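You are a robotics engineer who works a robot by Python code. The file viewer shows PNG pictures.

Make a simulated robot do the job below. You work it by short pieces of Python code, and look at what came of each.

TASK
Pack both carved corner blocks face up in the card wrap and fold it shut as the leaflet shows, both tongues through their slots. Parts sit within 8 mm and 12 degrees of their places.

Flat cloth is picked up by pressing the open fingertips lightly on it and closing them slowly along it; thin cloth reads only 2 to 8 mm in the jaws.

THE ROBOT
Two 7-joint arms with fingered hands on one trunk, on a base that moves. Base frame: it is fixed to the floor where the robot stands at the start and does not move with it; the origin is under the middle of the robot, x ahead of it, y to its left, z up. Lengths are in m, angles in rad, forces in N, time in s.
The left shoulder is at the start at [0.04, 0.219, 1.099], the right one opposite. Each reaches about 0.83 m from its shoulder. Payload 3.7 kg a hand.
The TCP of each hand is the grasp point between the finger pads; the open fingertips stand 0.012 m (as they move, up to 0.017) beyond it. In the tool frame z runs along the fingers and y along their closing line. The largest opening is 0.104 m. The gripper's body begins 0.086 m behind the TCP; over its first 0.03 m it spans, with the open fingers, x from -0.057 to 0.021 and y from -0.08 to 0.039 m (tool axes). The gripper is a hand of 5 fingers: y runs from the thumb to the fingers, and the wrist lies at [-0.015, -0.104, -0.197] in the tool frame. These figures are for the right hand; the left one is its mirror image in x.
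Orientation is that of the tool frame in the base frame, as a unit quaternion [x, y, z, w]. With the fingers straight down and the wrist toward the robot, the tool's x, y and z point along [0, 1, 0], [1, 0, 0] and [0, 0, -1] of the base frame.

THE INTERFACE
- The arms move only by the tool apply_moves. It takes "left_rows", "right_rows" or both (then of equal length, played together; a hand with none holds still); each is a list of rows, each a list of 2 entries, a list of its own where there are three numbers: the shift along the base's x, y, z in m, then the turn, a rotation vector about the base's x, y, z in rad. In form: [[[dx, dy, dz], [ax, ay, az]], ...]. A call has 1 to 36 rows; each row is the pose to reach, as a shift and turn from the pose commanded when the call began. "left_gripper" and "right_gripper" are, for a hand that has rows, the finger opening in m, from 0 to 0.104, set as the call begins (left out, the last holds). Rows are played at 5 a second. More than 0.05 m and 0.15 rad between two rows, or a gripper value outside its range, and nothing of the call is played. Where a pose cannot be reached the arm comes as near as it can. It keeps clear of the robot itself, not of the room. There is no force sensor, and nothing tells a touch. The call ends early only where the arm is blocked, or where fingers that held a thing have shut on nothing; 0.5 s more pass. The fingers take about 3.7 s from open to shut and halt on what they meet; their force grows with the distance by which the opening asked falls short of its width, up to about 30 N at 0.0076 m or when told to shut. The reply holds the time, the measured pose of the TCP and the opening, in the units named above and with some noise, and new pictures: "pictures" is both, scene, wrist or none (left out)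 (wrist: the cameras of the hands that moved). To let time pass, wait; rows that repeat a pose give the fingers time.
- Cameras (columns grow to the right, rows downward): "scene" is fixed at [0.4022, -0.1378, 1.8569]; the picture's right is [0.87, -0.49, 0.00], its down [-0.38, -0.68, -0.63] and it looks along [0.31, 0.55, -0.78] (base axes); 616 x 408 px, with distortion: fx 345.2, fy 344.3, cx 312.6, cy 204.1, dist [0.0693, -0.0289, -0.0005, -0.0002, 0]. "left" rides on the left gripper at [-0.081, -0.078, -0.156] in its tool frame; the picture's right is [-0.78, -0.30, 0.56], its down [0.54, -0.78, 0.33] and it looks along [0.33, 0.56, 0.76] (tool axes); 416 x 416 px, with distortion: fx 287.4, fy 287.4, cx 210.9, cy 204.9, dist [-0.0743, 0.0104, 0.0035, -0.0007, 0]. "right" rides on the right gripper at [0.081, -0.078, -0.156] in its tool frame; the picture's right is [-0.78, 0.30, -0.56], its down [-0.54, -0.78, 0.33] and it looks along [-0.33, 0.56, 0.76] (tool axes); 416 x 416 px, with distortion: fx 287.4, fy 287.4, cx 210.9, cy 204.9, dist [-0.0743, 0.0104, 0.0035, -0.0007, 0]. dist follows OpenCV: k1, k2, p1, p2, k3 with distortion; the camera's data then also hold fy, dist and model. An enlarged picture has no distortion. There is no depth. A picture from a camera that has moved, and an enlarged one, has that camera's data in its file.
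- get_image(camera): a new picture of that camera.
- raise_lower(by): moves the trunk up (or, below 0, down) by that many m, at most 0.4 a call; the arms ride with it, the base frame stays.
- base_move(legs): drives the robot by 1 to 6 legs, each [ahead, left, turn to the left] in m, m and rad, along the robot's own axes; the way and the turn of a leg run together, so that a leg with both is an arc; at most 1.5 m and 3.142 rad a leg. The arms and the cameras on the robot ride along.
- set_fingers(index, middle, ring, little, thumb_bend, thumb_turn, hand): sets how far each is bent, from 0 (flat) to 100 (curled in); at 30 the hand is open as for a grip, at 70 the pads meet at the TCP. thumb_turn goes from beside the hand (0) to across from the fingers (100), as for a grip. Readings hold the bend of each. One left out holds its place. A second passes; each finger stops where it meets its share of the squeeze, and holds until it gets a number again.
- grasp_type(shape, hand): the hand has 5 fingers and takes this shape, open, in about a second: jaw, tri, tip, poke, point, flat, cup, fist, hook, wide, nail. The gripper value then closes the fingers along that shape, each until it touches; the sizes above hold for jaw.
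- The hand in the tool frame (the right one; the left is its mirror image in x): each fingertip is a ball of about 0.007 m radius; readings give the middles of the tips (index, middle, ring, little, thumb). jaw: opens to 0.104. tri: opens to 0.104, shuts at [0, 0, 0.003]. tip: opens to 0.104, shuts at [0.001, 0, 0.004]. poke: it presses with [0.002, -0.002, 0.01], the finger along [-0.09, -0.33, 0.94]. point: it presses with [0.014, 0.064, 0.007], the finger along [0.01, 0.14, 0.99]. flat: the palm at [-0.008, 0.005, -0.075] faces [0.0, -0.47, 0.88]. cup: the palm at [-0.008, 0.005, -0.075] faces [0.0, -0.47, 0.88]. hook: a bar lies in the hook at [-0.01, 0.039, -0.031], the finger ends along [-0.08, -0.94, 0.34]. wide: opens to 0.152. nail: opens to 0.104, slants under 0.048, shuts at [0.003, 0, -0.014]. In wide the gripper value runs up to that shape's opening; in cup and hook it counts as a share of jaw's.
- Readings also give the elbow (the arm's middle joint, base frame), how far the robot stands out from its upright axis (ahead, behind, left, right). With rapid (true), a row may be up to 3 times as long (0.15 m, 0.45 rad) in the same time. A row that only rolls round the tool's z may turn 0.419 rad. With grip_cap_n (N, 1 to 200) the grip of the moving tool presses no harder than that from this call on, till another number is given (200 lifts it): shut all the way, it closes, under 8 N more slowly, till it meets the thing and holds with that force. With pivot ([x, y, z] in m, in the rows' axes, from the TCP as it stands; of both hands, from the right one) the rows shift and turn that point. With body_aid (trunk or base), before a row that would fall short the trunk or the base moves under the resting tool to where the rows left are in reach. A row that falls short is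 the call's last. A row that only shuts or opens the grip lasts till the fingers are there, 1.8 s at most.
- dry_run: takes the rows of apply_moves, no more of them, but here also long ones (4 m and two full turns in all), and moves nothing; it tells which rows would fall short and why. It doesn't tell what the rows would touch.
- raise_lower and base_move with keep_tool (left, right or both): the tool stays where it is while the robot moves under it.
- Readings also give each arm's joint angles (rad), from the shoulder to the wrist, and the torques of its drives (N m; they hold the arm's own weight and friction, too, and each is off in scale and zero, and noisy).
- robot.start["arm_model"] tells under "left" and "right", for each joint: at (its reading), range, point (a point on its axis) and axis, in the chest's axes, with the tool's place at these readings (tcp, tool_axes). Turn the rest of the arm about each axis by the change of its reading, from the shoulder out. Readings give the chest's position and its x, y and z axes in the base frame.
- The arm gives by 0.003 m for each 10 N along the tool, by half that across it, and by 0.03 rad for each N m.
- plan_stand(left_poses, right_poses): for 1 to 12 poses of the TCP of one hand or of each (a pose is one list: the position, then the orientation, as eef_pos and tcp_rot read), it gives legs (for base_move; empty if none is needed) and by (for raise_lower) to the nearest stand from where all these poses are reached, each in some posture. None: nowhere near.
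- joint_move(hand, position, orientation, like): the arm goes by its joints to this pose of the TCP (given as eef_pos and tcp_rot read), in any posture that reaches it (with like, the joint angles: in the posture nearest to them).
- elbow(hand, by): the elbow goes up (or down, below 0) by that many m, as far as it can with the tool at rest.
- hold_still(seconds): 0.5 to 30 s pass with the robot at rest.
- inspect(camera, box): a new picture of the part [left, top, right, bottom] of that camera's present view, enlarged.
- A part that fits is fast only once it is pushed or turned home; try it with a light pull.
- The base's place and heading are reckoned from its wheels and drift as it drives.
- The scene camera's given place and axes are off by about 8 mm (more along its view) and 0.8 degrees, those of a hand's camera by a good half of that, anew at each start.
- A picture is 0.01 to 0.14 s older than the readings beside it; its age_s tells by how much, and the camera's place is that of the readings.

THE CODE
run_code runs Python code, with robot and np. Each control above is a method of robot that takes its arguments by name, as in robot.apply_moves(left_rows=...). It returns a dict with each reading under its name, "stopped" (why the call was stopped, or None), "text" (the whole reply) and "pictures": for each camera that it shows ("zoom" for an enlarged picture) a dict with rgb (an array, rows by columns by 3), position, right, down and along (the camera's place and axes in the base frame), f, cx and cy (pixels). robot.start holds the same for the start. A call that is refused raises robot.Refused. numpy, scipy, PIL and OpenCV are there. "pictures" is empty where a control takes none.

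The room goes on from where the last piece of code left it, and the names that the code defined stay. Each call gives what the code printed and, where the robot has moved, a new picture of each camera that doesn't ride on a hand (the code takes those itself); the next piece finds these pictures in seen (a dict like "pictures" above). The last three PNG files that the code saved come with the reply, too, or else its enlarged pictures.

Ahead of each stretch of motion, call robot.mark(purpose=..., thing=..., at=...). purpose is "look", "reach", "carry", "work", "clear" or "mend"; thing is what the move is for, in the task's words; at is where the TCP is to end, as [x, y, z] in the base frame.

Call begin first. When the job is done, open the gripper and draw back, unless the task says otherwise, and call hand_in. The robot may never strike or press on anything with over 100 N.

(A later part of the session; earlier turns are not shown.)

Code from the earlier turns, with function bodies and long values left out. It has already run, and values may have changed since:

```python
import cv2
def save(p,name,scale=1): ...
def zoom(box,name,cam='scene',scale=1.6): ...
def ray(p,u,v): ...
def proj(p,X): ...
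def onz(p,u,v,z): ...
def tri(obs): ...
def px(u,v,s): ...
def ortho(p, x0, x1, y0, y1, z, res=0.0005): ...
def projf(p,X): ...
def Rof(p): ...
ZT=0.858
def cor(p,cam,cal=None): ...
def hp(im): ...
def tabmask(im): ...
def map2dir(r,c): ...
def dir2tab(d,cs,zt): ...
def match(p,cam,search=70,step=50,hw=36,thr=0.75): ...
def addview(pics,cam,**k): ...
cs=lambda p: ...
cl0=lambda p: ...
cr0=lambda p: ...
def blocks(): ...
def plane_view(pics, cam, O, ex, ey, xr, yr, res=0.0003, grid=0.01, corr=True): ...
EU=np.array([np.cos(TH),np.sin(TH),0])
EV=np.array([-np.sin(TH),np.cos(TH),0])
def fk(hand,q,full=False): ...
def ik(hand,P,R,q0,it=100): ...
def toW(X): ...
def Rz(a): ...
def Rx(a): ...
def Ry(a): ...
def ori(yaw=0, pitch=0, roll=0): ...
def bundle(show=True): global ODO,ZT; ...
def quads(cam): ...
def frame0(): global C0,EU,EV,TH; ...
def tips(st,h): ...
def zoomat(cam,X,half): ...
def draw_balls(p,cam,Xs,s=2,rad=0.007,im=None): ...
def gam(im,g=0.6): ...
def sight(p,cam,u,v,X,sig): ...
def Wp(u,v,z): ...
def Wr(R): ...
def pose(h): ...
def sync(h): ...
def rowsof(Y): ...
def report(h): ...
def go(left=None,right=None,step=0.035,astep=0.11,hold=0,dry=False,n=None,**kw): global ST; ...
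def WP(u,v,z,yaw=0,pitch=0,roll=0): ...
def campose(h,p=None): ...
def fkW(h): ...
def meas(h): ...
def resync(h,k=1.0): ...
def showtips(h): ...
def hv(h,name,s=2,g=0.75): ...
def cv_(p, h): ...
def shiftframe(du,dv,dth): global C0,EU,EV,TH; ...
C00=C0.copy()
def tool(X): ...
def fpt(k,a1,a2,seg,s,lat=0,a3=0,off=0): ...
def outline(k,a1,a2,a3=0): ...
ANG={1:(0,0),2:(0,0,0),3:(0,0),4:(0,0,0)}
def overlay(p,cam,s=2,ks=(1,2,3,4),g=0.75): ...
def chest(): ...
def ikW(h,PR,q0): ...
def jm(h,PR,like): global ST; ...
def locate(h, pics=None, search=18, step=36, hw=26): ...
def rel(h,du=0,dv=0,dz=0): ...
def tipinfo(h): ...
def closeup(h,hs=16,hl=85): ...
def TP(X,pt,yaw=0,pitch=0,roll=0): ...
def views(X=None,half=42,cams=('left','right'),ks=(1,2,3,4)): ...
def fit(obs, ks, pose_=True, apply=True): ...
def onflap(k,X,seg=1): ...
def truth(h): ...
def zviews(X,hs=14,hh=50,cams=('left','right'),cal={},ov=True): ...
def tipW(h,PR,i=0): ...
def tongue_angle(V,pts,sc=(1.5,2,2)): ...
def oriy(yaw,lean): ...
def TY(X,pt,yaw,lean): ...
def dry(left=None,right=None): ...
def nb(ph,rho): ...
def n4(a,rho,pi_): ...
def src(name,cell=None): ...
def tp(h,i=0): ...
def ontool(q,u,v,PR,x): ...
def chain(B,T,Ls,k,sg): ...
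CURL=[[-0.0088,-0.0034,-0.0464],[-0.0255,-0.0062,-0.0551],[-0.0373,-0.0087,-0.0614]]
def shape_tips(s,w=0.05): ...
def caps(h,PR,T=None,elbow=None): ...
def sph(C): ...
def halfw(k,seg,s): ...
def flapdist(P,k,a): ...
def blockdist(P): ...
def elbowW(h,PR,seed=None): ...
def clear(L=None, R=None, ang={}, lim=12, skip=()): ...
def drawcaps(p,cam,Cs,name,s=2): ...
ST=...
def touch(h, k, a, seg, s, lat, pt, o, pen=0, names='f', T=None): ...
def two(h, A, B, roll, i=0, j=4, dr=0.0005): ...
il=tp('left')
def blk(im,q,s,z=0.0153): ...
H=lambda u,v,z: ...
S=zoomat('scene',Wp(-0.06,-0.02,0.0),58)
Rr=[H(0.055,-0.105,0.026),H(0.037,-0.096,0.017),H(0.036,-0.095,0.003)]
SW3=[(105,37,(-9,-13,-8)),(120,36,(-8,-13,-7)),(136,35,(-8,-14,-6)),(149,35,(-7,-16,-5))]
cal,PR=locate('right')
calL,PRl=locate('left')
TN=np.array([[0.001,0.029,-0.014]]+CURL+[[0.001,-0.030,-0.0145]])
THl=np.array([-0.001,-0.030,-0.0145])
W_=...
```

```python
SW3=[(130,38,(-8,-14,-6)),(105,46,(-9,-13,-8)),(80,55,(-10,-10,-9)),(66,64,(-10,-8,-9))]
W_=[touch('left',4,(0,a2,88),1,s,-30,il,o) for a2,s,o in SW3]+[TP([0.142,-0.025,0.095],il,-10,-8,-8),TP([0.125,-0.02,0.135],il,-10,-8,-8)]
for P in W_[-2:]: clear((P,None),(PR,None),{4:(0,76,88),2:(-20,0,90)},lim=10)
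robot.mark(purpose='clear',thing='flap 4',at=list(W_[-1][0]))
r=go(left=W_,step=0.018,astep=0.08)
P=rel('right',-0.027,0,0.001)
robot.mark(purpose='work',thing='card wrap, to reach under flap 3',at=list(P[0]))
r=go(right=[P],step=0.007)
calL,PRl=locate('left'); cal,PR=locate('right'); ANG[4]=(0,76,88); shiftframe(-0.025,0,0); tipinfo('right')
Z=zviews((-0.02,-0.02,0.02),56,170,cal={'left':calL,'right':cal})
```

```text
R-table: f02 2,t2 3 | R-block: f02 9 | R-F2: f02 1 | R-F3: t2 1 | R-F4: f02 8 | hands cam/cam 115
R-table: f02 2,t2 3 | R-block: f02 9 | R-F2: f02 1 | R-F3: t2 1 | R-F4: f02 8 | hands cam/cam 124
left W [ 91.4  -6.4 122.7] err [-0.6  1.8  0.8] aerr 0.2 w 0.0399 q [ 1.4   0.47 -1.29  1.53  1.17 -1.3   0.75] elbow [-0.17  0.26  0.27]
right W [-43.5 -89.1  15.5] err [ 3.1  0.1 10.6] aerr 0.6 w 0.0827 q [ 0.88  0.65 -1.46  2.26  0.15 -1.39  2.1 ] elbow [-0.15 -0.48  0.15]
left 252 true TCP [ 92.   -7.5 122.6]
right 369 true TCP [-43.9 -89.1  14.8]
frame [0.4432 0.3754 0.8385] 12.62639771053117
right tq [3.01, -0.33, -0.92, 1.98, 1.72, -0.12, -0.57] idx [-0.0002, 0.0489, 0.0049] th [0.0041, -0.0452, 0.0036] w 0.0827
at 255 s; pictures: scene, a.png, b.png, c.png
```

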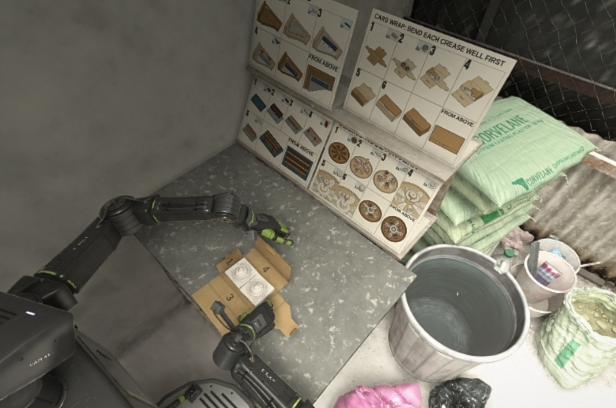

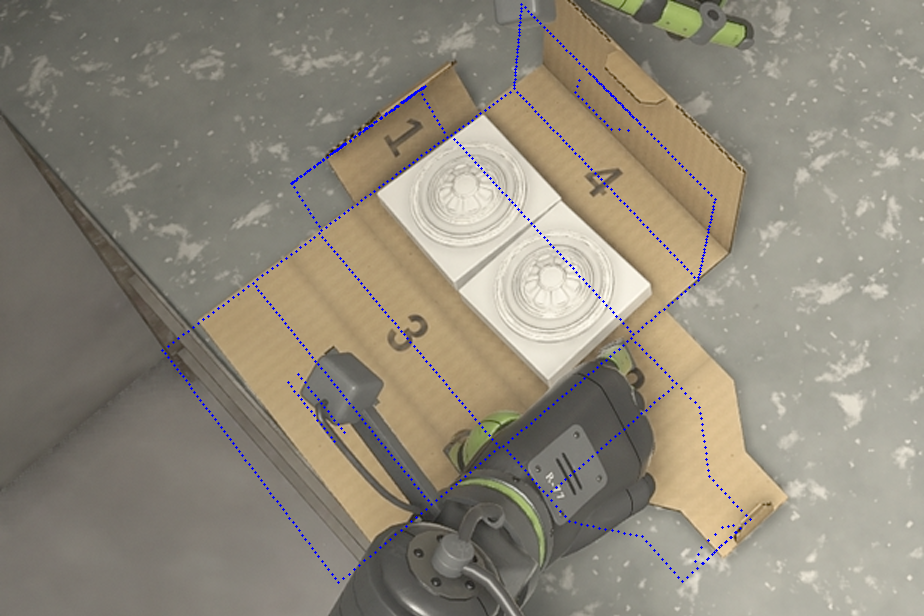

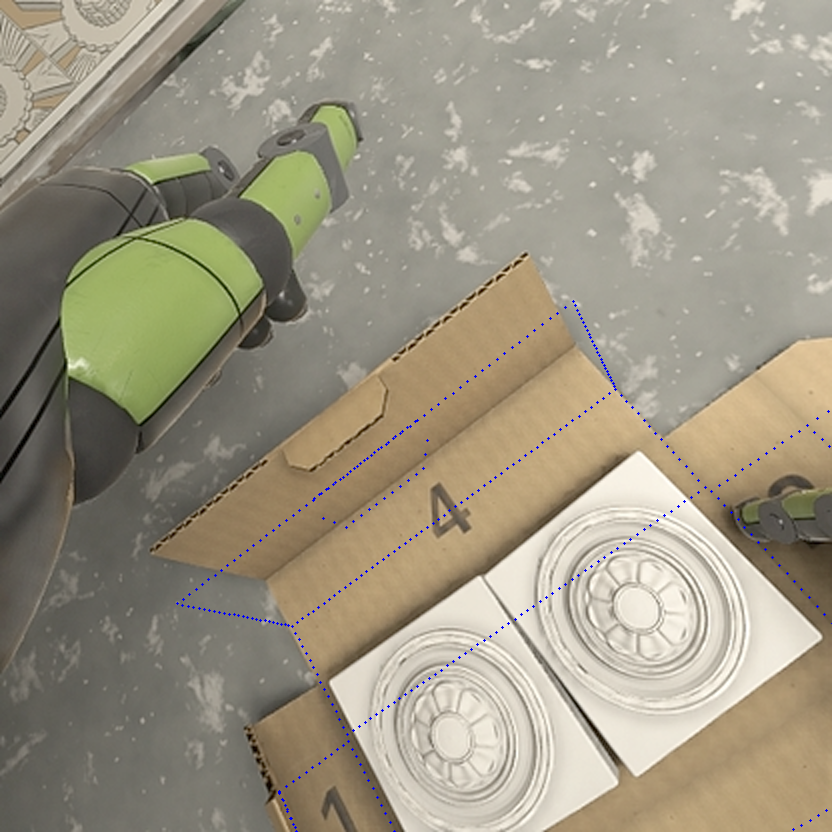

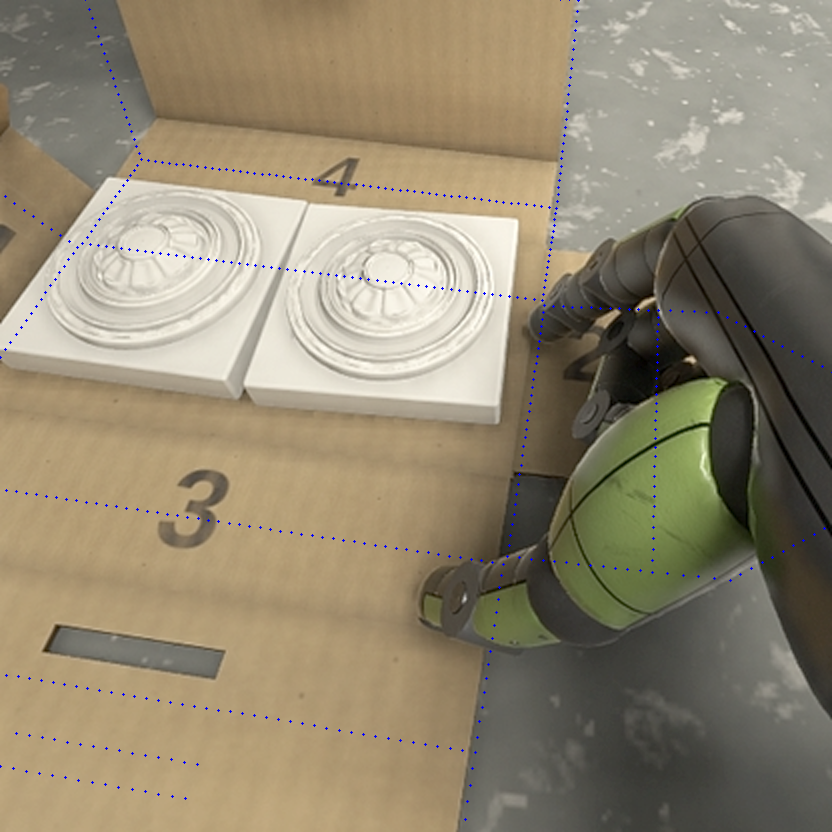

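```python
shiftframe(0.025,0,0)
qs=cor(Z['scene'],'scene'); ql=cor(Z['left'],'left',calL); qr=cor(Z['right'],'right',cal)
x=fit([(qs,1.5,746,173,4,1,77.2,-88.4,0),(ql,2,526,255,4,1,77.2,-88.4,0),(ql,2,151,549,4,1,77.2,88.4,0),(qr,2,157,118,4,1,1,88.4,1.1),(qr,2,557,161,4,1,1,-88.4,1.1),(ql,2,577,347,4,1,1,-88.4,1.1),(ql,2,266,581,4,1,1,88.4,1.1),(qs,1.5,200,319,3,1,59.4,-88.4,1.1),(qr,2,57,625,3,1,11.5,-23,1.1),(qr,2,225,651,3,1,11.5,23,1.1),(ql,2,385,416,4,2,16,-16.5,0),(ql,2,310,470,4,2,16,16.5,0),(qs,1.5,642,104,4,2,16,-16.5,0)],[4])
q2=cor(S,'scene'); EDGE=[onz(q2,*px(u,v,2),ZT) for u,v in[(60,135),(330,441),(665,820)]]
print([(toW(e)*1000).round(1) for e in EDGE])
S2=zoomat('scene',Wp(-0.17,-0.0,0.0),26); im=overlay(S2,'scene',2)
for u,v in (projf(cor(S2,'scene'),np.linspace(EDGE[0],EDGE[2],100))+0.5)*2-0.5: cv2.circle(im,(int(u),int(v)),2,(255,0,0),-1)
save(im,'a.png')
```

```text
frame [0.4676 0.3809 0.8385] 12.62639771053117
shift [-1.    1.34 -0.21] {4: [2.3, 74.2, 97.6]} res mm [1.2 0.4 1.  1.5 1.9 0.6 1.3 1.4 0.7 1.  0.5 0.5 0.6]
frame [0.4664 0.3819 0.8385] 12.415863841140569
[array([-168.3,  276.9,    0. ]), array([-155.7,   55.9,    0. ]), array([-142.6, -173. ,    0. ])]
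at 257 s; pictures: a.png
```

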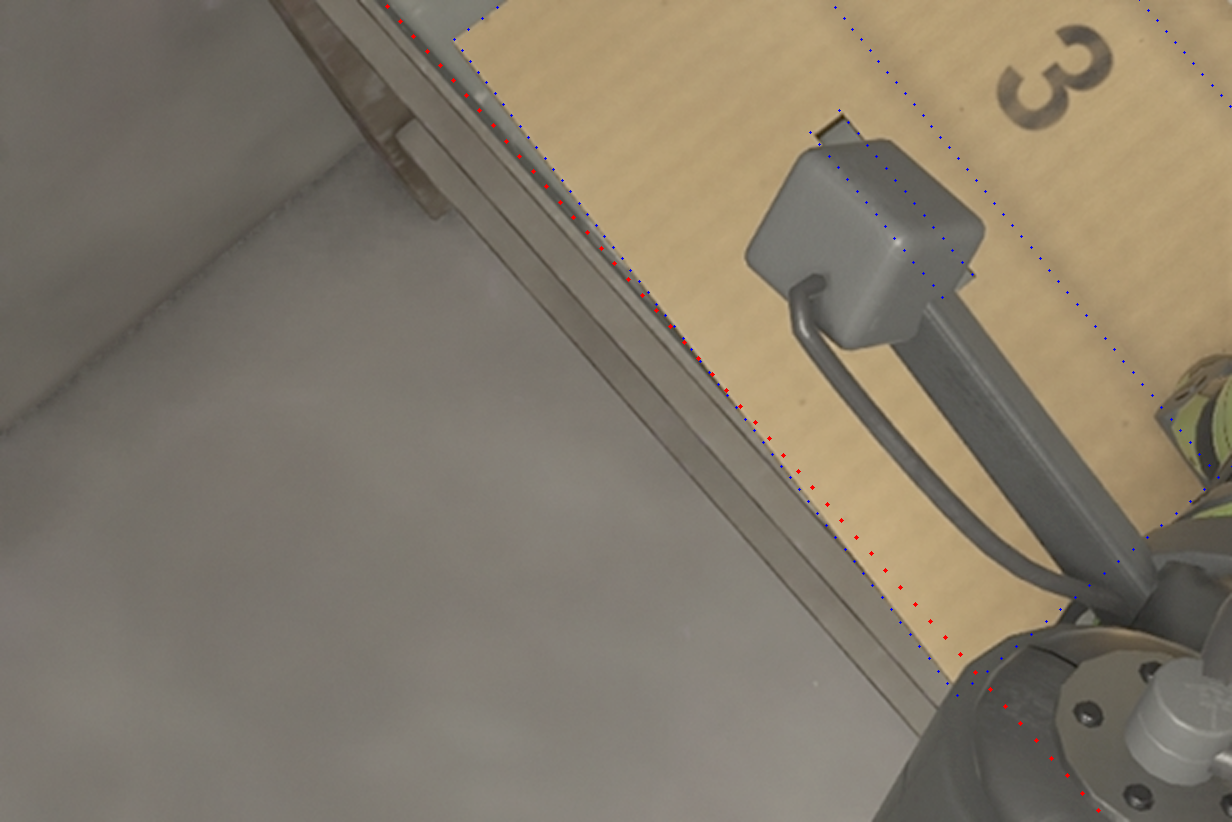

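```python
ANG[4]=(2,74.5,90)
PL=WP(0.055,-0.028,0.150,-8,0,-4)
for du in(0,-0.035,-0.07): clear(((PL[0]+du*EU-0.15*abs(du)*EV,PL[1]),shape_tips('tip',0.104)),(rel('right',0,0,0.022),None),lim=15)
robot.mark(purpose='reach',thing='slot of flap 3',at=list(Wp(-0.137,0,0.01)))
r=go(left=[PL],right=[rel('right',0,0,0.022)],step=0.02)
ST=robot.grasp_type(shape='nail',hand='left')
ST=robot.base_move(legs=[[-0.07,0,0]],keep_tool='right'); print(ST['stopped'],ST['robot x, y, heading'])
sync('left'); report('left'); report('right')
calL,PRl=locate('left'); cal,PR=locate('right'); tipinfo('left'); tipinfo('right')
```

```text
R-block: f02 9 | R-F2: f02 13 | hands cam/cam 97
R-block: f02 9 | R-F2: f02 13 | hands cam/cam 77
R-block: f02 9 | R-F2: f02 13 | hands t0/cam 57
left W [ 54.4 -25.9 150.3] err [-1.   2.   0.3] aerr 0.4 w 0.0399 q [ 1.43  0.51 -1.3   1.83  1.   -1.39  1.02] elbow [-0.18  0.27  0.29]
right W [-46.4 -92.6  29. ] err [-0.6 -2.8  2.1] aerr 0.2 w 0.095 q [ 0.92  0.64 -1.45  2.3   0.19 -1.44  2.09] elbow [-0.14 -0.49  0.16]
None [-0.0062, 0.1288, 0.365]
left W [-11.9 -35.7 150.2] err [0. 0. 0.] aerr 0.0 w 0.0965 q [ 1.43  0.51 -1.3   1.83  1.   -1.39  1.02] elbow [-0.25  0.26  0.29]
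right W [-45.7 -91.   28.9] err [-0.3 -1.1  2. ] aerr 0.3 w 0.095 q [ 1.    0.62 -1.4   2.07  0.32 -1.26  2.  ] elbow [-0.2  -0.49  0.18]
left 322 true TCP [-14.1 -36.4 150.4]
right 386 true TCP [-46.5 -91.1  27.6]
left tq [11.44, 0.7, 7.86, 1.37, -0.7, 0.41, 0.13] idx [0.0001, 0.0566, 0.0033] th [-0.001, -0.0602, 0.0012] w 0.0965
right tq [11.74, 0.39, 6.0, 2.57, -0.98, 0.13, 0.01] idx [-0.0001, 0.0556, 0.0026] th [0.0001, -0.0564, 0.0031] w 0.095
at 265 s; pictures: scene, 1204_zoom.png, 1205_zoom.png, 1206_zoom.png
```

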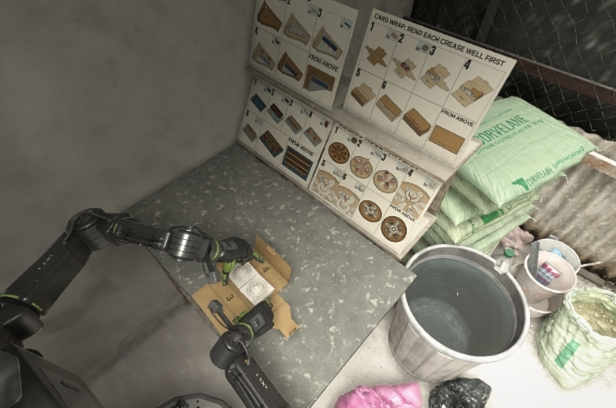

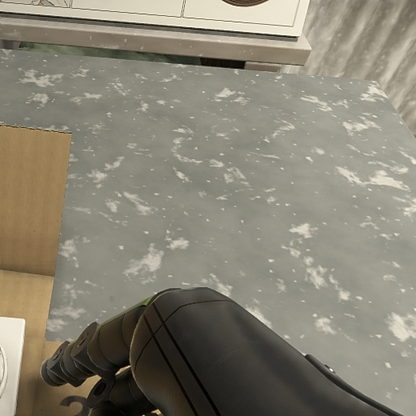

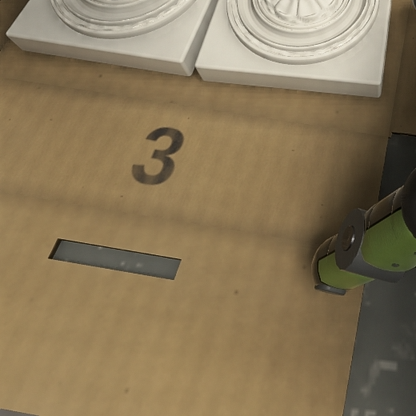

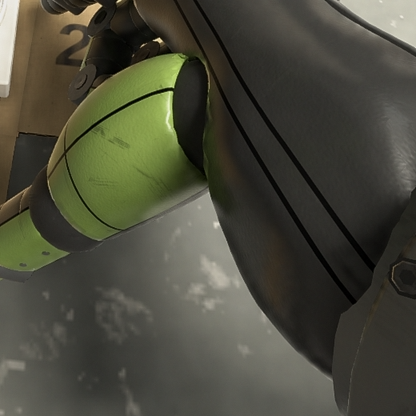

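```python
INl=np.array([-0.001,0.029,-0.014])
L=[TP([-0.050,-0.015,0.115],INl,-8,2,-8),TP([-0.100,-0.003,0.050],INl,-6,4,-8),TP([-0.1065,-0.002,0.017],INl,-5,5,-8)]
for P in L: clear((P,TN),(PR,None),lim=10)
d=go(left=L,step=0.02,dry=True)
if 'fall short' not in d['text']:
    r=go(left=L,step=0.02,left_gripper=0.044)
    calL,PRl=truth('left'); print(tipW('left',PRl,0),tipW('left',PRl,4)); tipinfo('left')
    Z=zviews((-0.11,-0.0,0.0),34,100,cal={'left':calL,'right':cal})
```

```text
hands cam/cam 35
hands cam/cam 59
L-table: t2 4 | L-F3: f02 8,t2 8 | hands f01/t2 62
12 rows every row is in reach
left fingertips at the last pose, as now bent (base frame): [[0.39, 0.36, 0.842], [0.324, 0.366, 0.885], [0.318, 0.382, 0.89], [0.315, 0.395, 0.895], [0.275, 0.342, 0.834]]
left W [-133.2    0.5    1.7] err [0.7 1.6 1.2] aerr 0.4 w 0.0432 q [ 0.97  0.82 -1.46  2.28  0.38 -1.23  1.36] elbow [-0.35  0.33  0.19]
left 91 true TCP [-135.2   -1.3   -0.4]
[-106.9   -1.5   16.4] [-165.4    1.8   12.3]
left tq [8.3, 1.69, 6.42, 2.77, -0.81, 0.31, 0.09] idx [-0.0008, 0.0289, -0.0139] th [-0.0016, -0.0298, -0.0145] w 0.0432
at 270 s; pictures: scene, a.png, b.png, c.png
```

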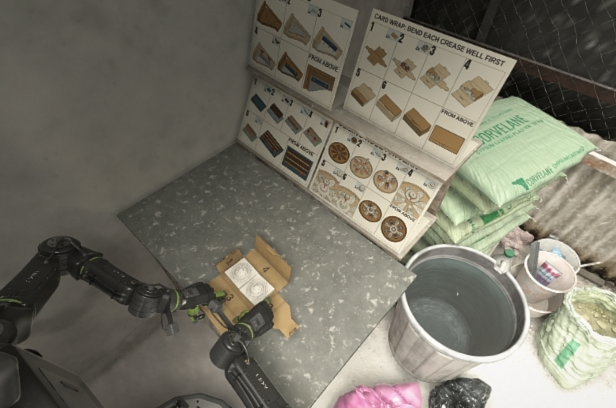

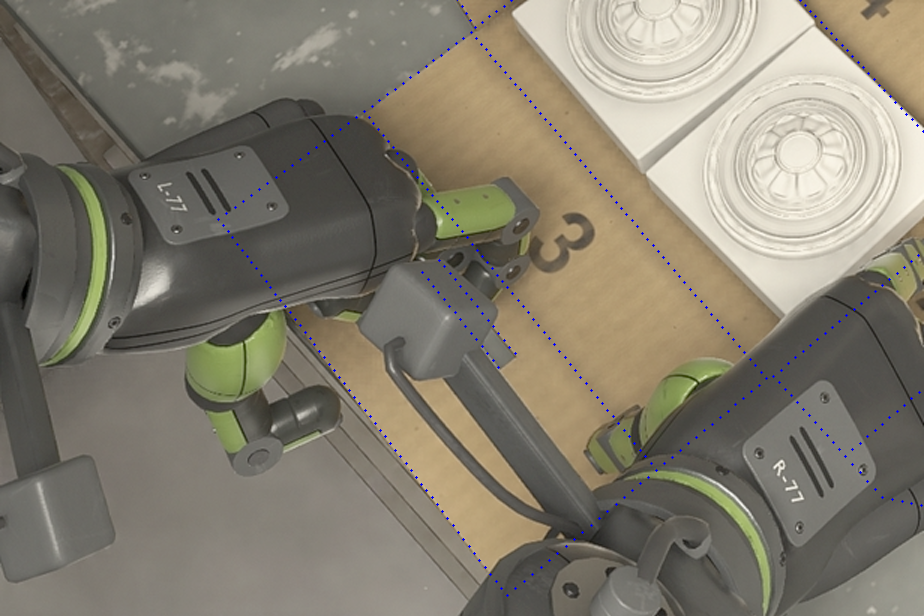

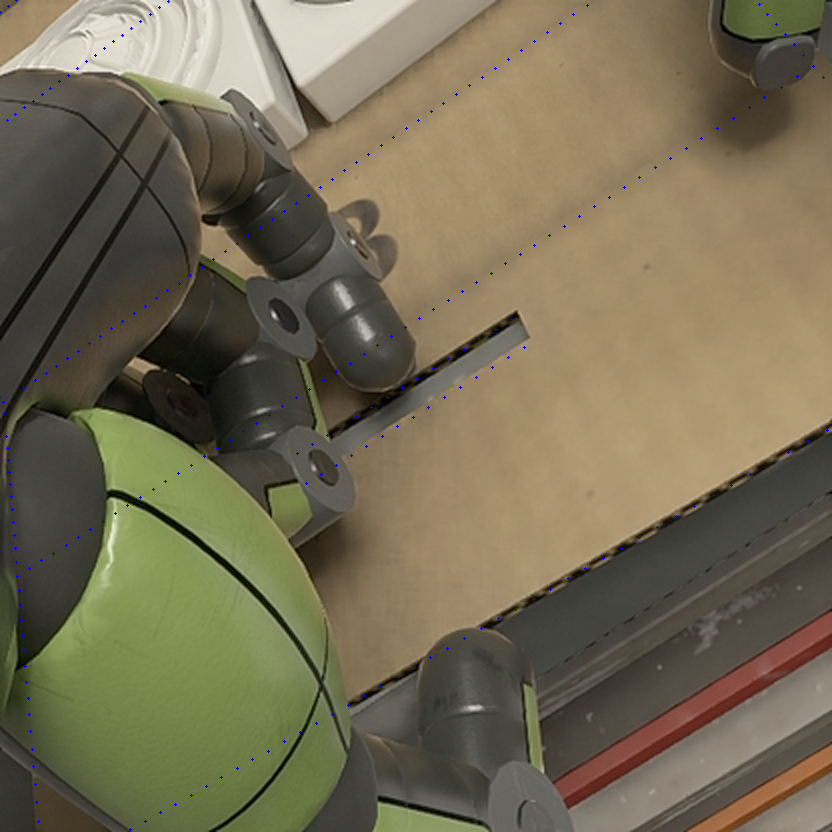

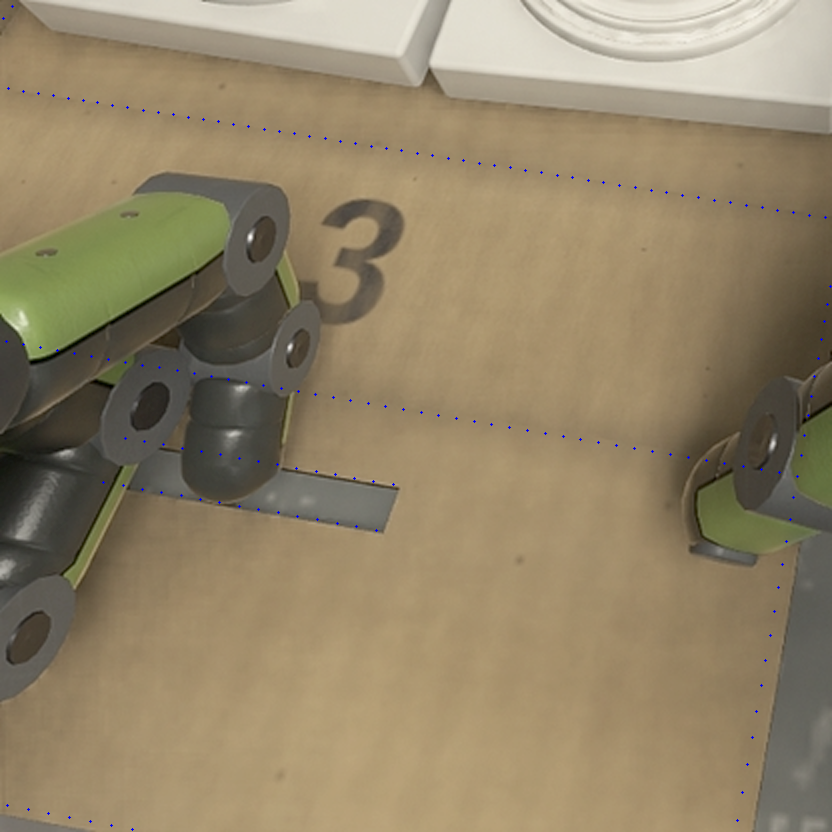

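```python
INl=tp('left'); THl=tp('left',4)
L=[TP([-0.1075,-0.003,0.0085],INl,-5,6,-8),TP([-0.111,-0.003,0.0068],INl,-5,8,-8),TP([-0.132,-0.003,0.0068],INl,-5,14,-8)]
robot.mark(purpose='work',thing='card wrap, to reach under flap 3',at=list(L[-1][0]))
r=go(left=L,step=0.007)
calL,PRl=locate('left'); print(tipW('left',PRl,0),tipW('left',PRl,4)); tipinfo('left')
Z=zviews((-0.10,-0.0,0.0),44,140,cal={'left':calL,'right':cal})
```

```text
left W [-156.7   -4.4   -8.5] err [ 0.4 -1.4  5.1] aerr 0.4 w 0.0438 q [ 0.8   0.86 -1.5   2.37 -0.01 -1.23  1.48] elbow [-0.38  0.33  0.17]
left 79 true TCP [-158.3   -4.9  -11.2]
[-133.2   -5.2   10.3] [-190.7   -2.7   -4.4]
left tq [4.67, 3.27, 3.66, 3.19, 0.04, -0.11, -0.02] idx [-0.0013, 0.0296, -0.0147] th [-0.0016, -0.0298, -0.0145] w 0.0438
at 271 s; pictures: scene, a.png, b.png, c.png
```

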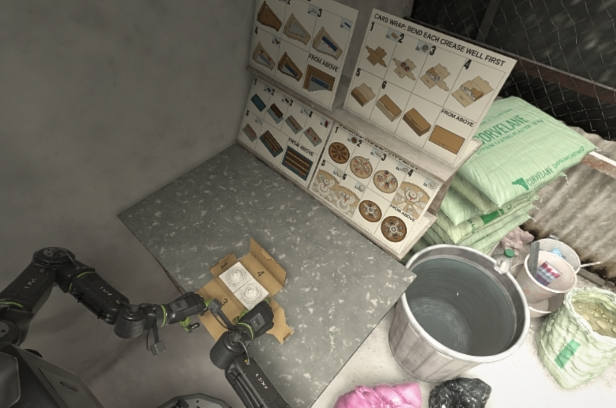

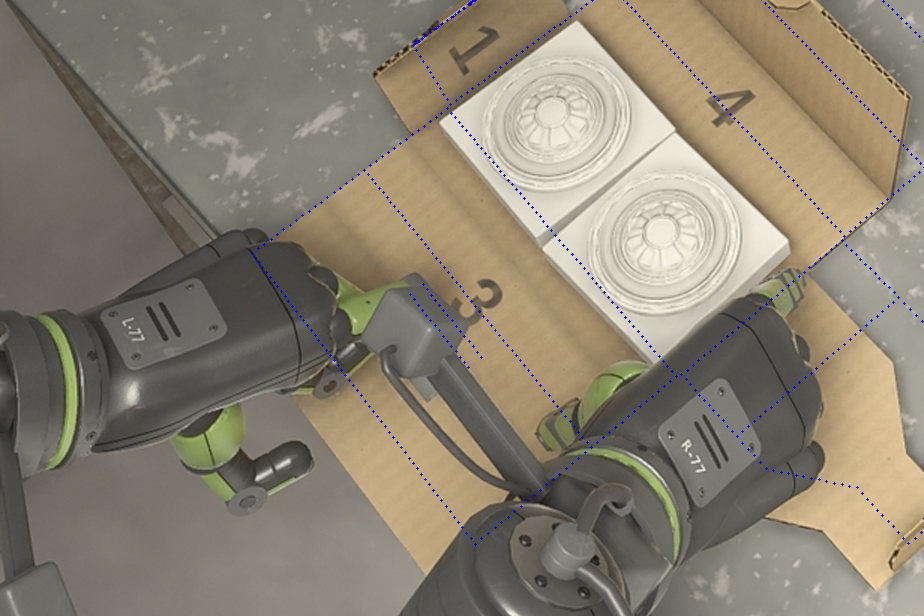

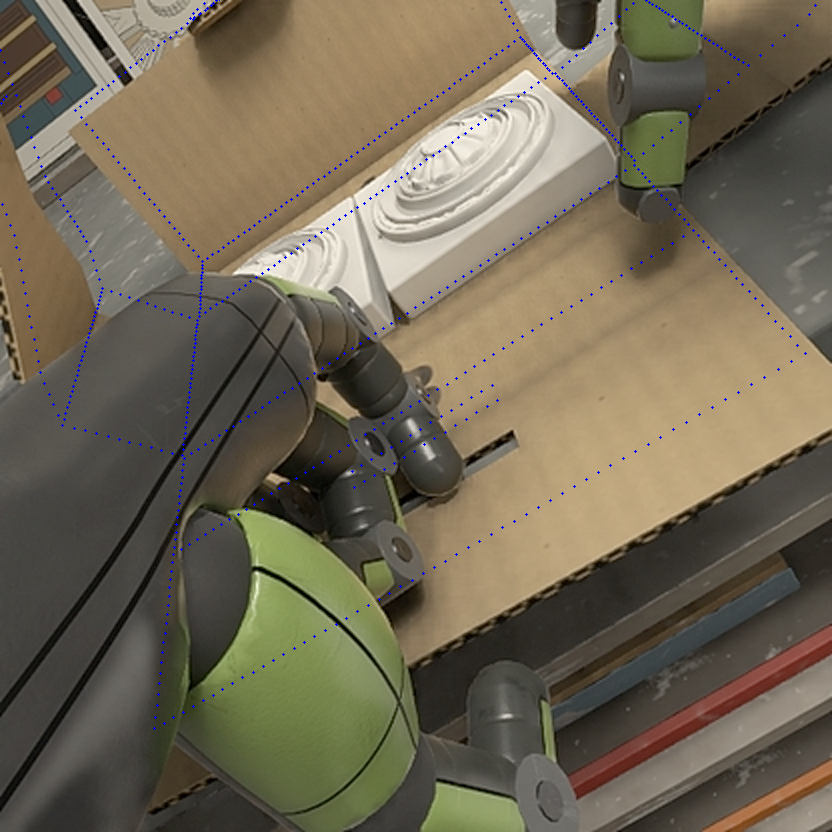

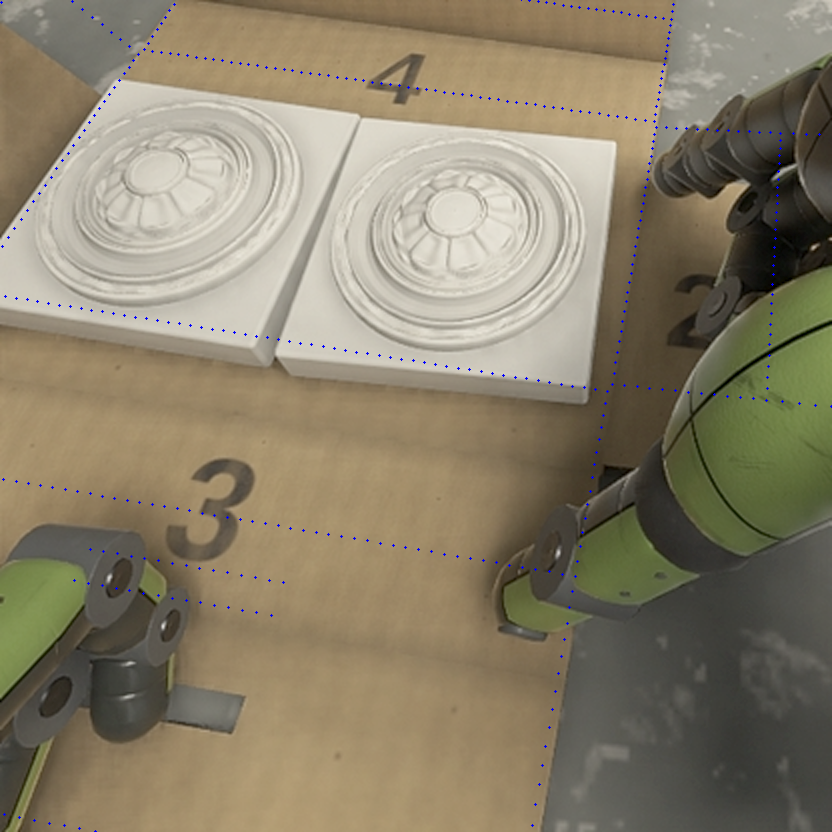

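```python
qs=cor(Z['scene'],'scene'); ql=cor(Z['left'],'left',calL); qr=cor(Z['right'],'right',cal)
x=fit([(qr,2,245,696,3,1,11.5,23,1.1),(qr,2,232,733,3,1,18.3,23,1.1),(qr,2,665,61,4,1,1,-88.4,1.1),(qs,1.5,892,199,4,1,1,-88.4,1.1),(qs,1.5,411,132,3,0,0,-88.4,1.1),(qs,1.5,910,98,4,1,77.2,-88.4,0),(ql,2,513,430,3,1,11.5,23,1.1),(ql,2,69,130,4,1,77.2,88.4,0)],[])
print([(toW(e)*1000).round(1) for e in EDGE]); print(tipW('right',PR,0),tipW('right',PR,4),tipW('left',PRl,0),tipW('left',PRl,4))
Rh=Wr(ori(-9,0.5,33)); HR=H(0.038,-0.095,0.0093)
L0=[TP([-0.172,-0.008,-0.009],THl,-6,27,-8),TP([-0.163,-0.020,-0.0145],THl,-6,30,-8),TP([-0.146,-0.025,-0.0125],THl,-6,28,-8)]
for P in L0: clear((P,None),(HR,None),lim=6,skip=('t2','t1'))
S3=[(15,51,(-6,26,-8)),(35,46,(-6,24,-8)),(60,38,(-6,20,-8)),(82,31,(-6,22,-8)),(100,28,(-6,22,-8))]
W_=[touch('left',3,(0,a2),1,s,25,THl,o,names='t') for a2,s,o in S3]
for (a2,s,o),P in zip(S3,W_): print(a2,tipW('left',P,4),end=' '); clear((P,None),(HR,None),{3:(0,a2),2:(-20,0,90)},lim=6)
```

```text
shift [-21.42  -0.89  -0.11] {} res mm [1.1 0.9 0.8 1.5 2.4 0.5 0.7 1. ]
frame [0.4456 0.3765 0.8385] 12.30278753719623
[array([-147.4,  277.5,    0. ]), array([-134.4,   56.6,    0. ]), array([-120.8, -172.4,    0. ])]
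[ 30.3 -97.3  25.2] [-80.4 -79.9  25.1] [-111.8   -4.5   10.3] [-169.3   -2.1   -4.4]
L-table: t0 3 | R-table: f02 1 | R-F2: f02 -2,f30 5,f31 6 | hands f01/t2 63
L-table: t0 -5 | L-F3: f02 6 | R-table: f02 1 | R-F2: f02 -2,f30 5,f31 6 | hands f01/t2 50
L-table: t0 -1 | L-F3: f02 6 | R-table: f02 1 | R-F2: f02 -2,f30 5,f31 6 | hands f01/t2 40
15 [-144.7  -25.     5.6] L-table: t1 -4,t2 -3 | L-F3: t2 0 | R-table: f02 1,t2 -1 | R-F2: f02 1 | R-F3: t2 -3 | hands f02/t2 44
35 [-136.   -25.    20.1] L-F3: t2 0 | R-table: f02 1,t2 -1 | R-F2: f02 1 | R-F3: t2 -3 | hands f02/t2 48
60 [-120.   -25.    29.5] L-F3: t2 0 | R-table: f02 1,t2 -1 | R-F2: f02 1 | R-F3: t2 -3 | hands f02/t2 50
82 [-106.5  -25.    30.6] L-F3: f12 4,f22 5,t2 0 | R-table: f02 1,t2 -1 | R-F2: f02 1 | R-F3: t2 -3 | hands t2/t2 51
100 [-97.2 -25.   30.4] L-F3: f11 6,f12 -1,f21 -0,f22 -1,f31 -0,f32 1,t2 0 | R-table: f02 1,t2 -1 | R-F2: f02 1 | R-F3: t1 1,t2 -3 | hands t2/t2 46
at 271 s; pictures: none, as the robot has not moved
```

```python
robot.mark(purpose='reach',thing='flap 3',at=list(L0[-1][0]))
L0=[TP([-0.170,-0.004,-0.005],THl,-5,24,-8),TP([-0.165,-0.010,-0.0145],THl,-6,30,-8),TP([-0.147,-0.014,-0.0135],THl,-6,29,-8)]
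r=go(left=L0,right=[H(0.034,-0.096,0.020),H(0.038,-0.095,0.012),H(0.038,-0.094,0.0035)],step=0.008,astep=0.06)
calL,PRl=truth('left'); cal,PR=locate('right'); print(tipW('left',PRl,0),tipW('left',PRl,4),tipW('right',PR,0),tipW('right',PR,4)); tipinfo('left'); tipinfo('right')
Z=zviews((-0.11,-0.02,0.0),40,130,cal={'left':calL,'right':cal})
```

```text
left W [-115.4  -16.3   -9.6] err [-1.3 -0.9  2.4] aerr 0.4 w 0.0425 q [ 0.68  0.81 -1.54  2.29 -0.45 -1.18  1.62] elbow [-0.38  0.32  0.14]
right W [-17.4 -88.4  12. ] err [ 0.3 -0.8  7.6] aerr 0.6 w 0.0967 q [ 0.96  0.61 -1.4   2.02  0.29 -1.21  2.  ] elbow [-0.18 -0.48  0.17]
left 17 true TCP [-116.3  -17.2  -11.7]
right 428 true TCP [-18.  -88.8  11.4]
[-97.2 -16.   14.6] [-149.1  -15.3  -12.7] [ 37.6 -95.9   7.7] [-74.5 -77.7  10.8]
left tq [6.04, 3.64, 5.36, 4.19, -1.24, -0.05, 0.04] idx [-0.0009, 0.0288, -0.0135] th [-0.0016, -0.0298, -0.0145] w 0.0425
right tq [7.06, -0.01, 2.42, 0.5, 0.02, -0.4, -0.29] idx [-0.0004, 0.056, 0.0036] th [0.0014, -0.0575, 0.0021] w 0.0967
at 274 s; pictures: scene, a.png, b.png, c.png
```

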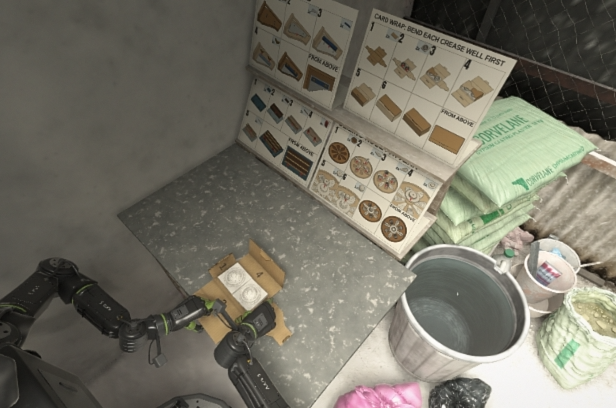

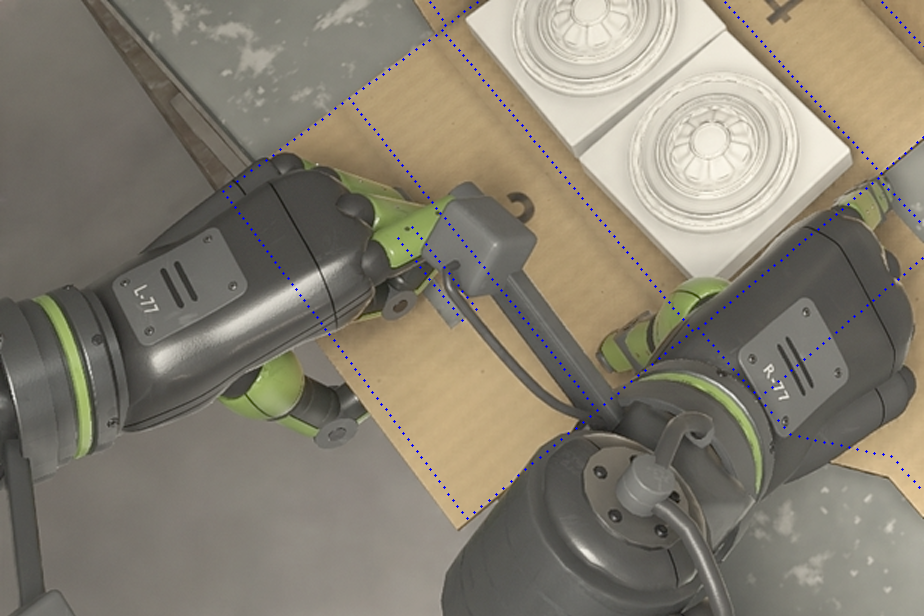

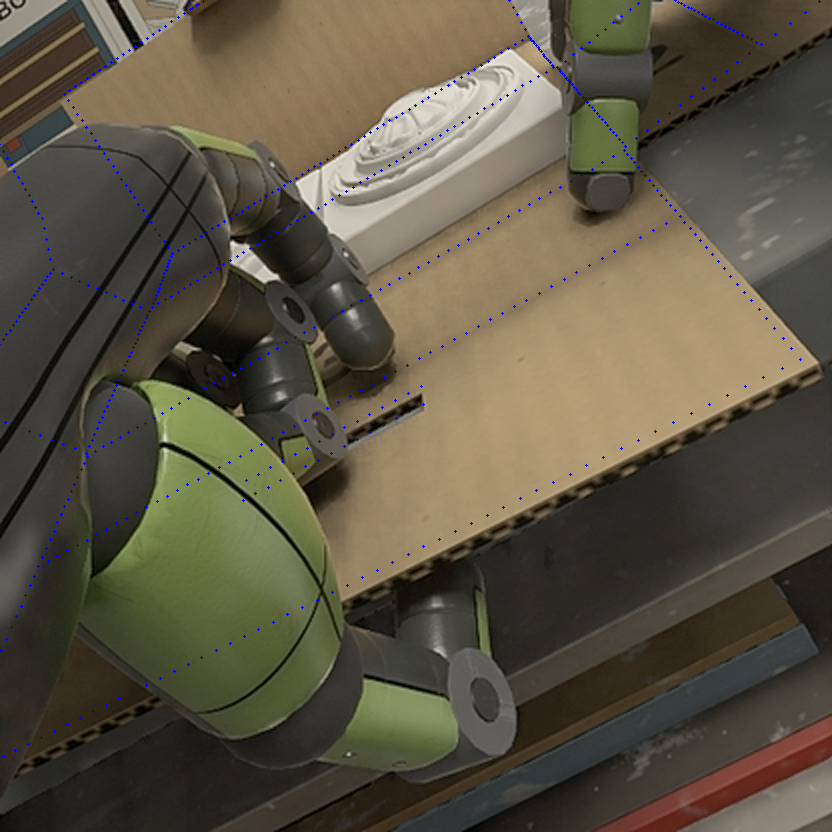

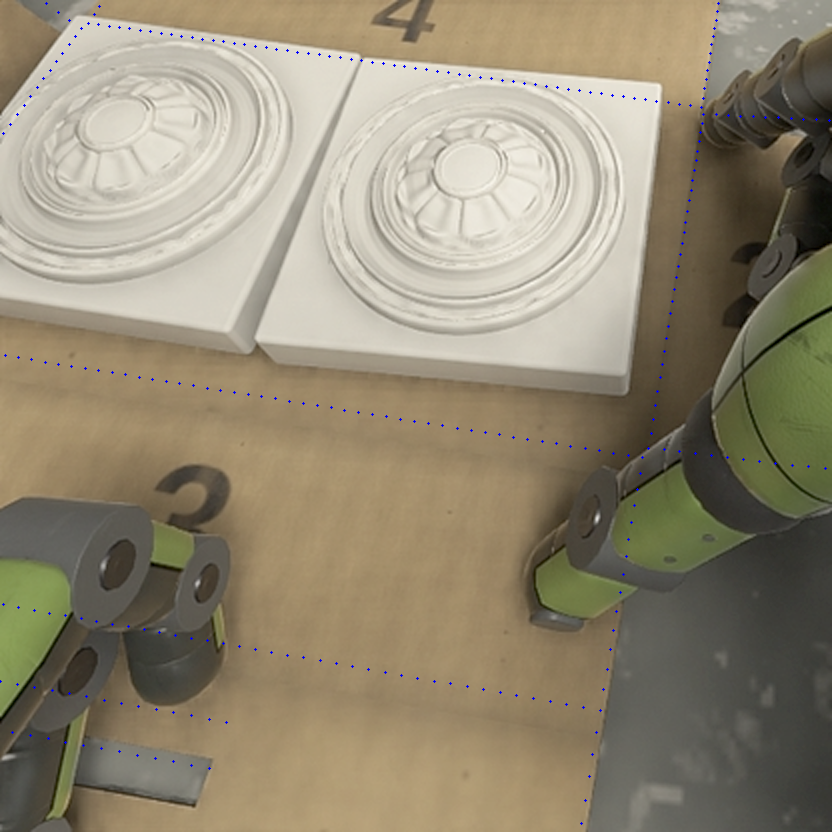

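```python
qs=cor(Z['scene'],'scene'); ql=cor(Z['left'],'left',calL); qr=cor(Z['right'],'right',cal)
x=fit([(qr,2,213,759,3,1,11.5,23,1.1),(qr,2,198,807,3,1,18.3,23,1.1),(qs,1.5,459,529,3,1,59.4,88.4,1.1),(qs,1.5,435,36,3,0,0,-88.4,1.1),(ql,2,821,370,3,1,59.4,88.4,1.1),(ql,2,422,393,3,1,11.5,23,1.1)],[])
S3=[(14,51,(-6,25,-8)),(35,46,(-6,22,-8)),(60,39,(-6,22,-8)),(82,35,(-6,27,-8)),(98,32,(-6,31,-8))]
W_=[TP([-0.1445,-0.014,-0.006],THl,-6,28,-8)]+[touch('left',3,(0,a2),1,s,12,THl,o,names='t') for a2,s,o in S3]
for (a2,s,o),P in zip(S3,W_[1:]): print(a2,tipW('left',P,4),end=' '); clear((P,None),(PR,None),{3:(0,a2),2:(-20,0,90)},lim=5)
robot.mark(purpose='work',thing='outer crease of flap 3',at=list(W_[-1][0]))
r=go(left=W_,step=0.010,astep=0.06)
calL,PRl=locate('left'); ANG[3]=(0,96); print(onflap(3,PRl[0]+PRl[1]@tp('left',4))); tipinfo('left'); tipinfo('right')
Z=zviews((-0.08,-0.02,0.02),44,140,cal={'left':calL,'right':cal})
```

```text
shift [-4.88 -1.28 -0.14] {} res mm [0.8 0.4 1.2 0.8 0.5 0.3]
frame [0.4411 0.3742 0.8385] 12.16041689151396
14 [-144.8  -12.     4.7] L-table: t1 -5,t2 -4 | L-F3: t2 0 | R-table: f02 1,t2 3 | R-F2: f02 -0 | R-F3: t2 0 | R-F4: f02 2 | hands f02/t2 54
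35 [-136.   -12.    20.1] L-F3: t2 0 | R-table: f02 1,t2 3 | R-F2: f02 -0 | R-F3: t2 0 | R-F4: f02 2 | hands f02/t2 55
60 [-120.5  -12.    30.4] L-F3: t2 -0 | R-table: f02 1,t2 3 | R-F2: f02 -0 | R-F3: t2 0 | R-F4: f02 2 | hands f02/t2 59
82 [-107.   -12.    34.6] L-F3: t2 0 | R-table: f02 1,t2 3 | R-F2: f02 -0 | R-F3: t2 0 | R-F4: f02 2 | hands t2/t2 62
98 [-97.7 -12.   34.2] L-F3: f11 4,f12 2,f21 -0,f22 1,f31 3,f32 5,t2 -0 | R-table: f02 1,t2 3 | R-F2: f02 -0 | R-F3: t1 5,t2 0 | R-F4: f02 2 | hands t2/t2 58
left W [-67.1 -11.7  38.5] err [-2.8  1.2  1.7] aerr 0.2 w 0.0432 q [ 0.81  0.8  -1.46  2.29 -0.26 -1.18  1.55] elbow [-0.34  0.32  0.16]
few matches 8
[ 35.3  10.5 -10.6]
left tq [8.39, 1.22, 7.51, 2.81, -2.03, 0.5, 0.17] idx [-0.0009, 0.0288, -0.0135] th [-0.0022, -0.0286, -0.0158] w 0.0432
right tq [5.68, 0.38, 0.36, 1.06, 0.96, -0.58, -0.85] idx [-0.0003, 0.0514, 0.0035] th [0.0006, -0.0564, 0.0033] w 0.0937
at 276 s; pictures: scene, a.png, b.png, c.png
```

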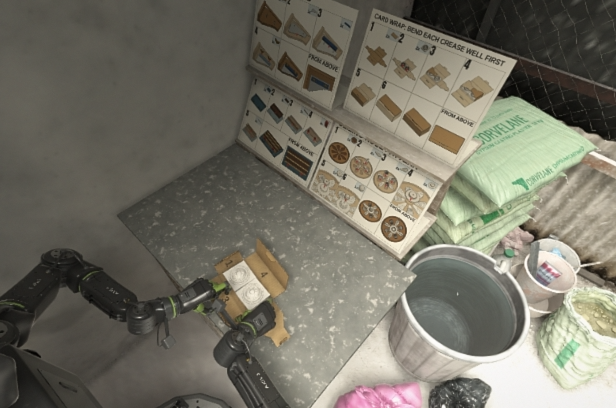

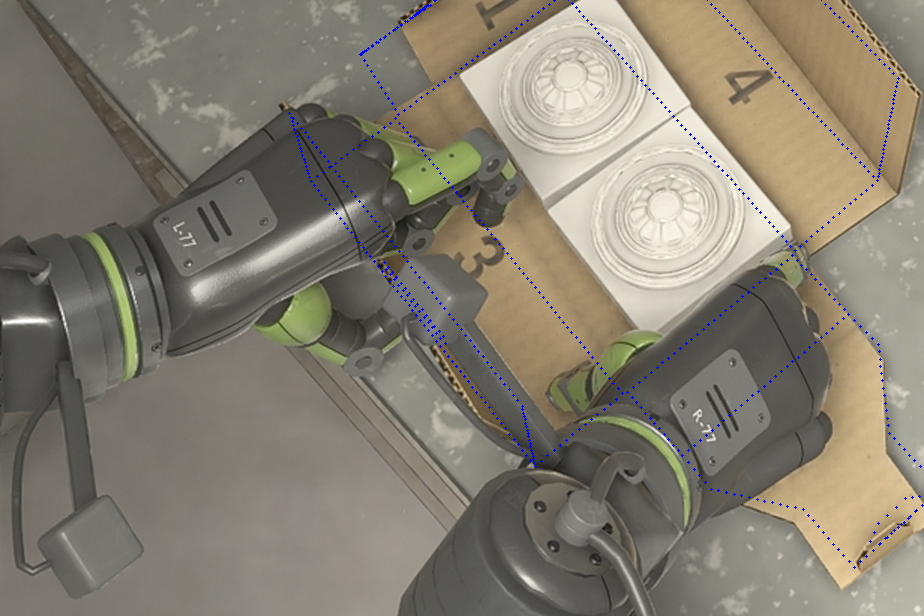

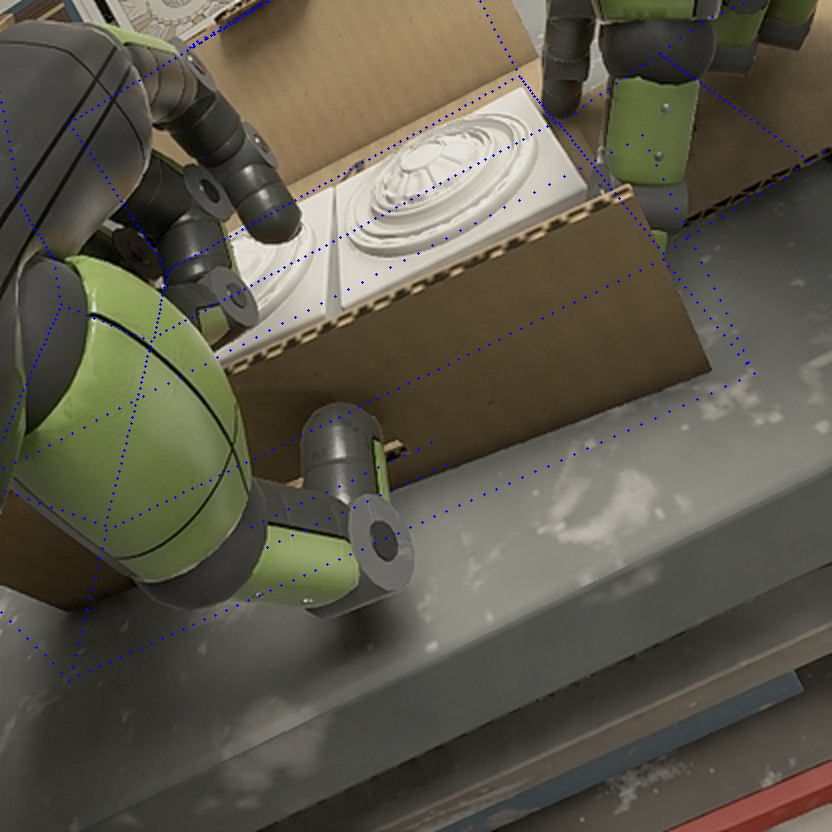

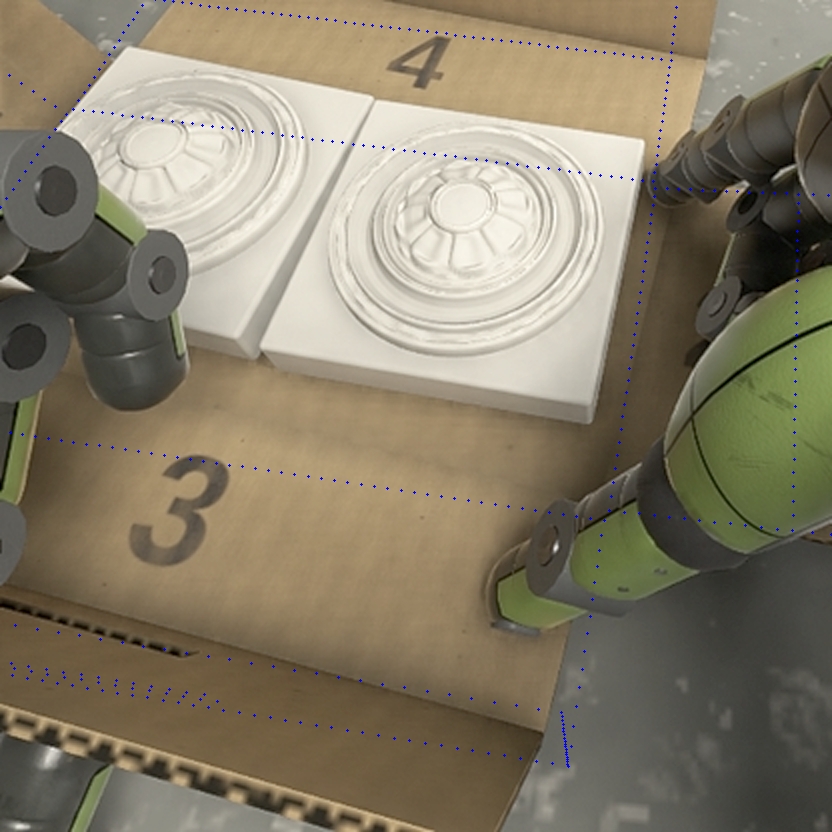

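```python
cal,PR=locate('right')
qs=cor(Z['scene'],'scene'); ql=cor(Z['left'],'left',calL); qr=cor(Z['right'],'right',cal)
ANG[3]=(3,70)
x=fit([(qr,2,543,731,3,1,1,88.4,1.1),(qr,2,705,58,4,1,1,-88.4,1.1),(qs,1.5,901,191,4,1,1,-88.4,1.1),(qs,1.5,283,104,3,1,59.4,-88.4,0),(qs,1.5,432,88,3,0,0,-88.4,1.1),(ql,2,630,188,3,1,59.4,88.4,0),(ql,2,711,370,3,1,0,88.4,-1.1),(ql,2,68,611,3,1,0,-88.4,-1.1),(qr,2,197,653,3,1,11.5,23,1.1)],[3])
print(tipW('right',PR,0),tipW('right',PR,4),onflap(3,PRl[0]+PRl[1]@tp('left',4)))
for nm,(u,v) in [('R far right',(644,141)),('R far left',(375,98)),('R near left',(262,345)),('R near right',(592,404)),('L far right',(373,97)),('L far left',(127,47)),('L near right',(237,338))]: print(nm,(toW(onz(qr,*px(u,v,2),ZT+0.0153))*1000).round(1))
print(toW(C00)*1000,[(toW(e)*1000).round(1) for e in EDGE])
```

```text
right 411 true TCP [-10.6 -86.1  12.5]
shift [12.3  -2.73 -5.28] {3: [2.7, 73.5]} res mm [0.5 1.2 1.6 1.2 0.4 1.  0.6 0.5 1. ]
frame [0.4537 0.3741 0.8385] 6.880521931722355
[ 36.2 -87.4   9.2] [-71.2 -78.5  10.3] [37.4 18.1 -9.3]
R far right [ 45.7 -77.5  15.3]
R far left [42.1  0.6 15.3]
R near left [-35.6  -4.9  15.3]
R near right [-31.5 -82.5  15.3]
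L far right [42.3  1.3 15.3]
L far left [42.8 79.1 15.3]
L near right [-35.4   1.5  15.3]
[62.5401 30.2471  0.003 ] [array([-180.7,  265.6,    0. ]), array([-146.9,   46.9,    0. ]), array([-111.8, -179.7,    0. ])]
at 276 s; pictures: 1262_zoom.png, 1263_zoom.png, 1264_zoom.png
```

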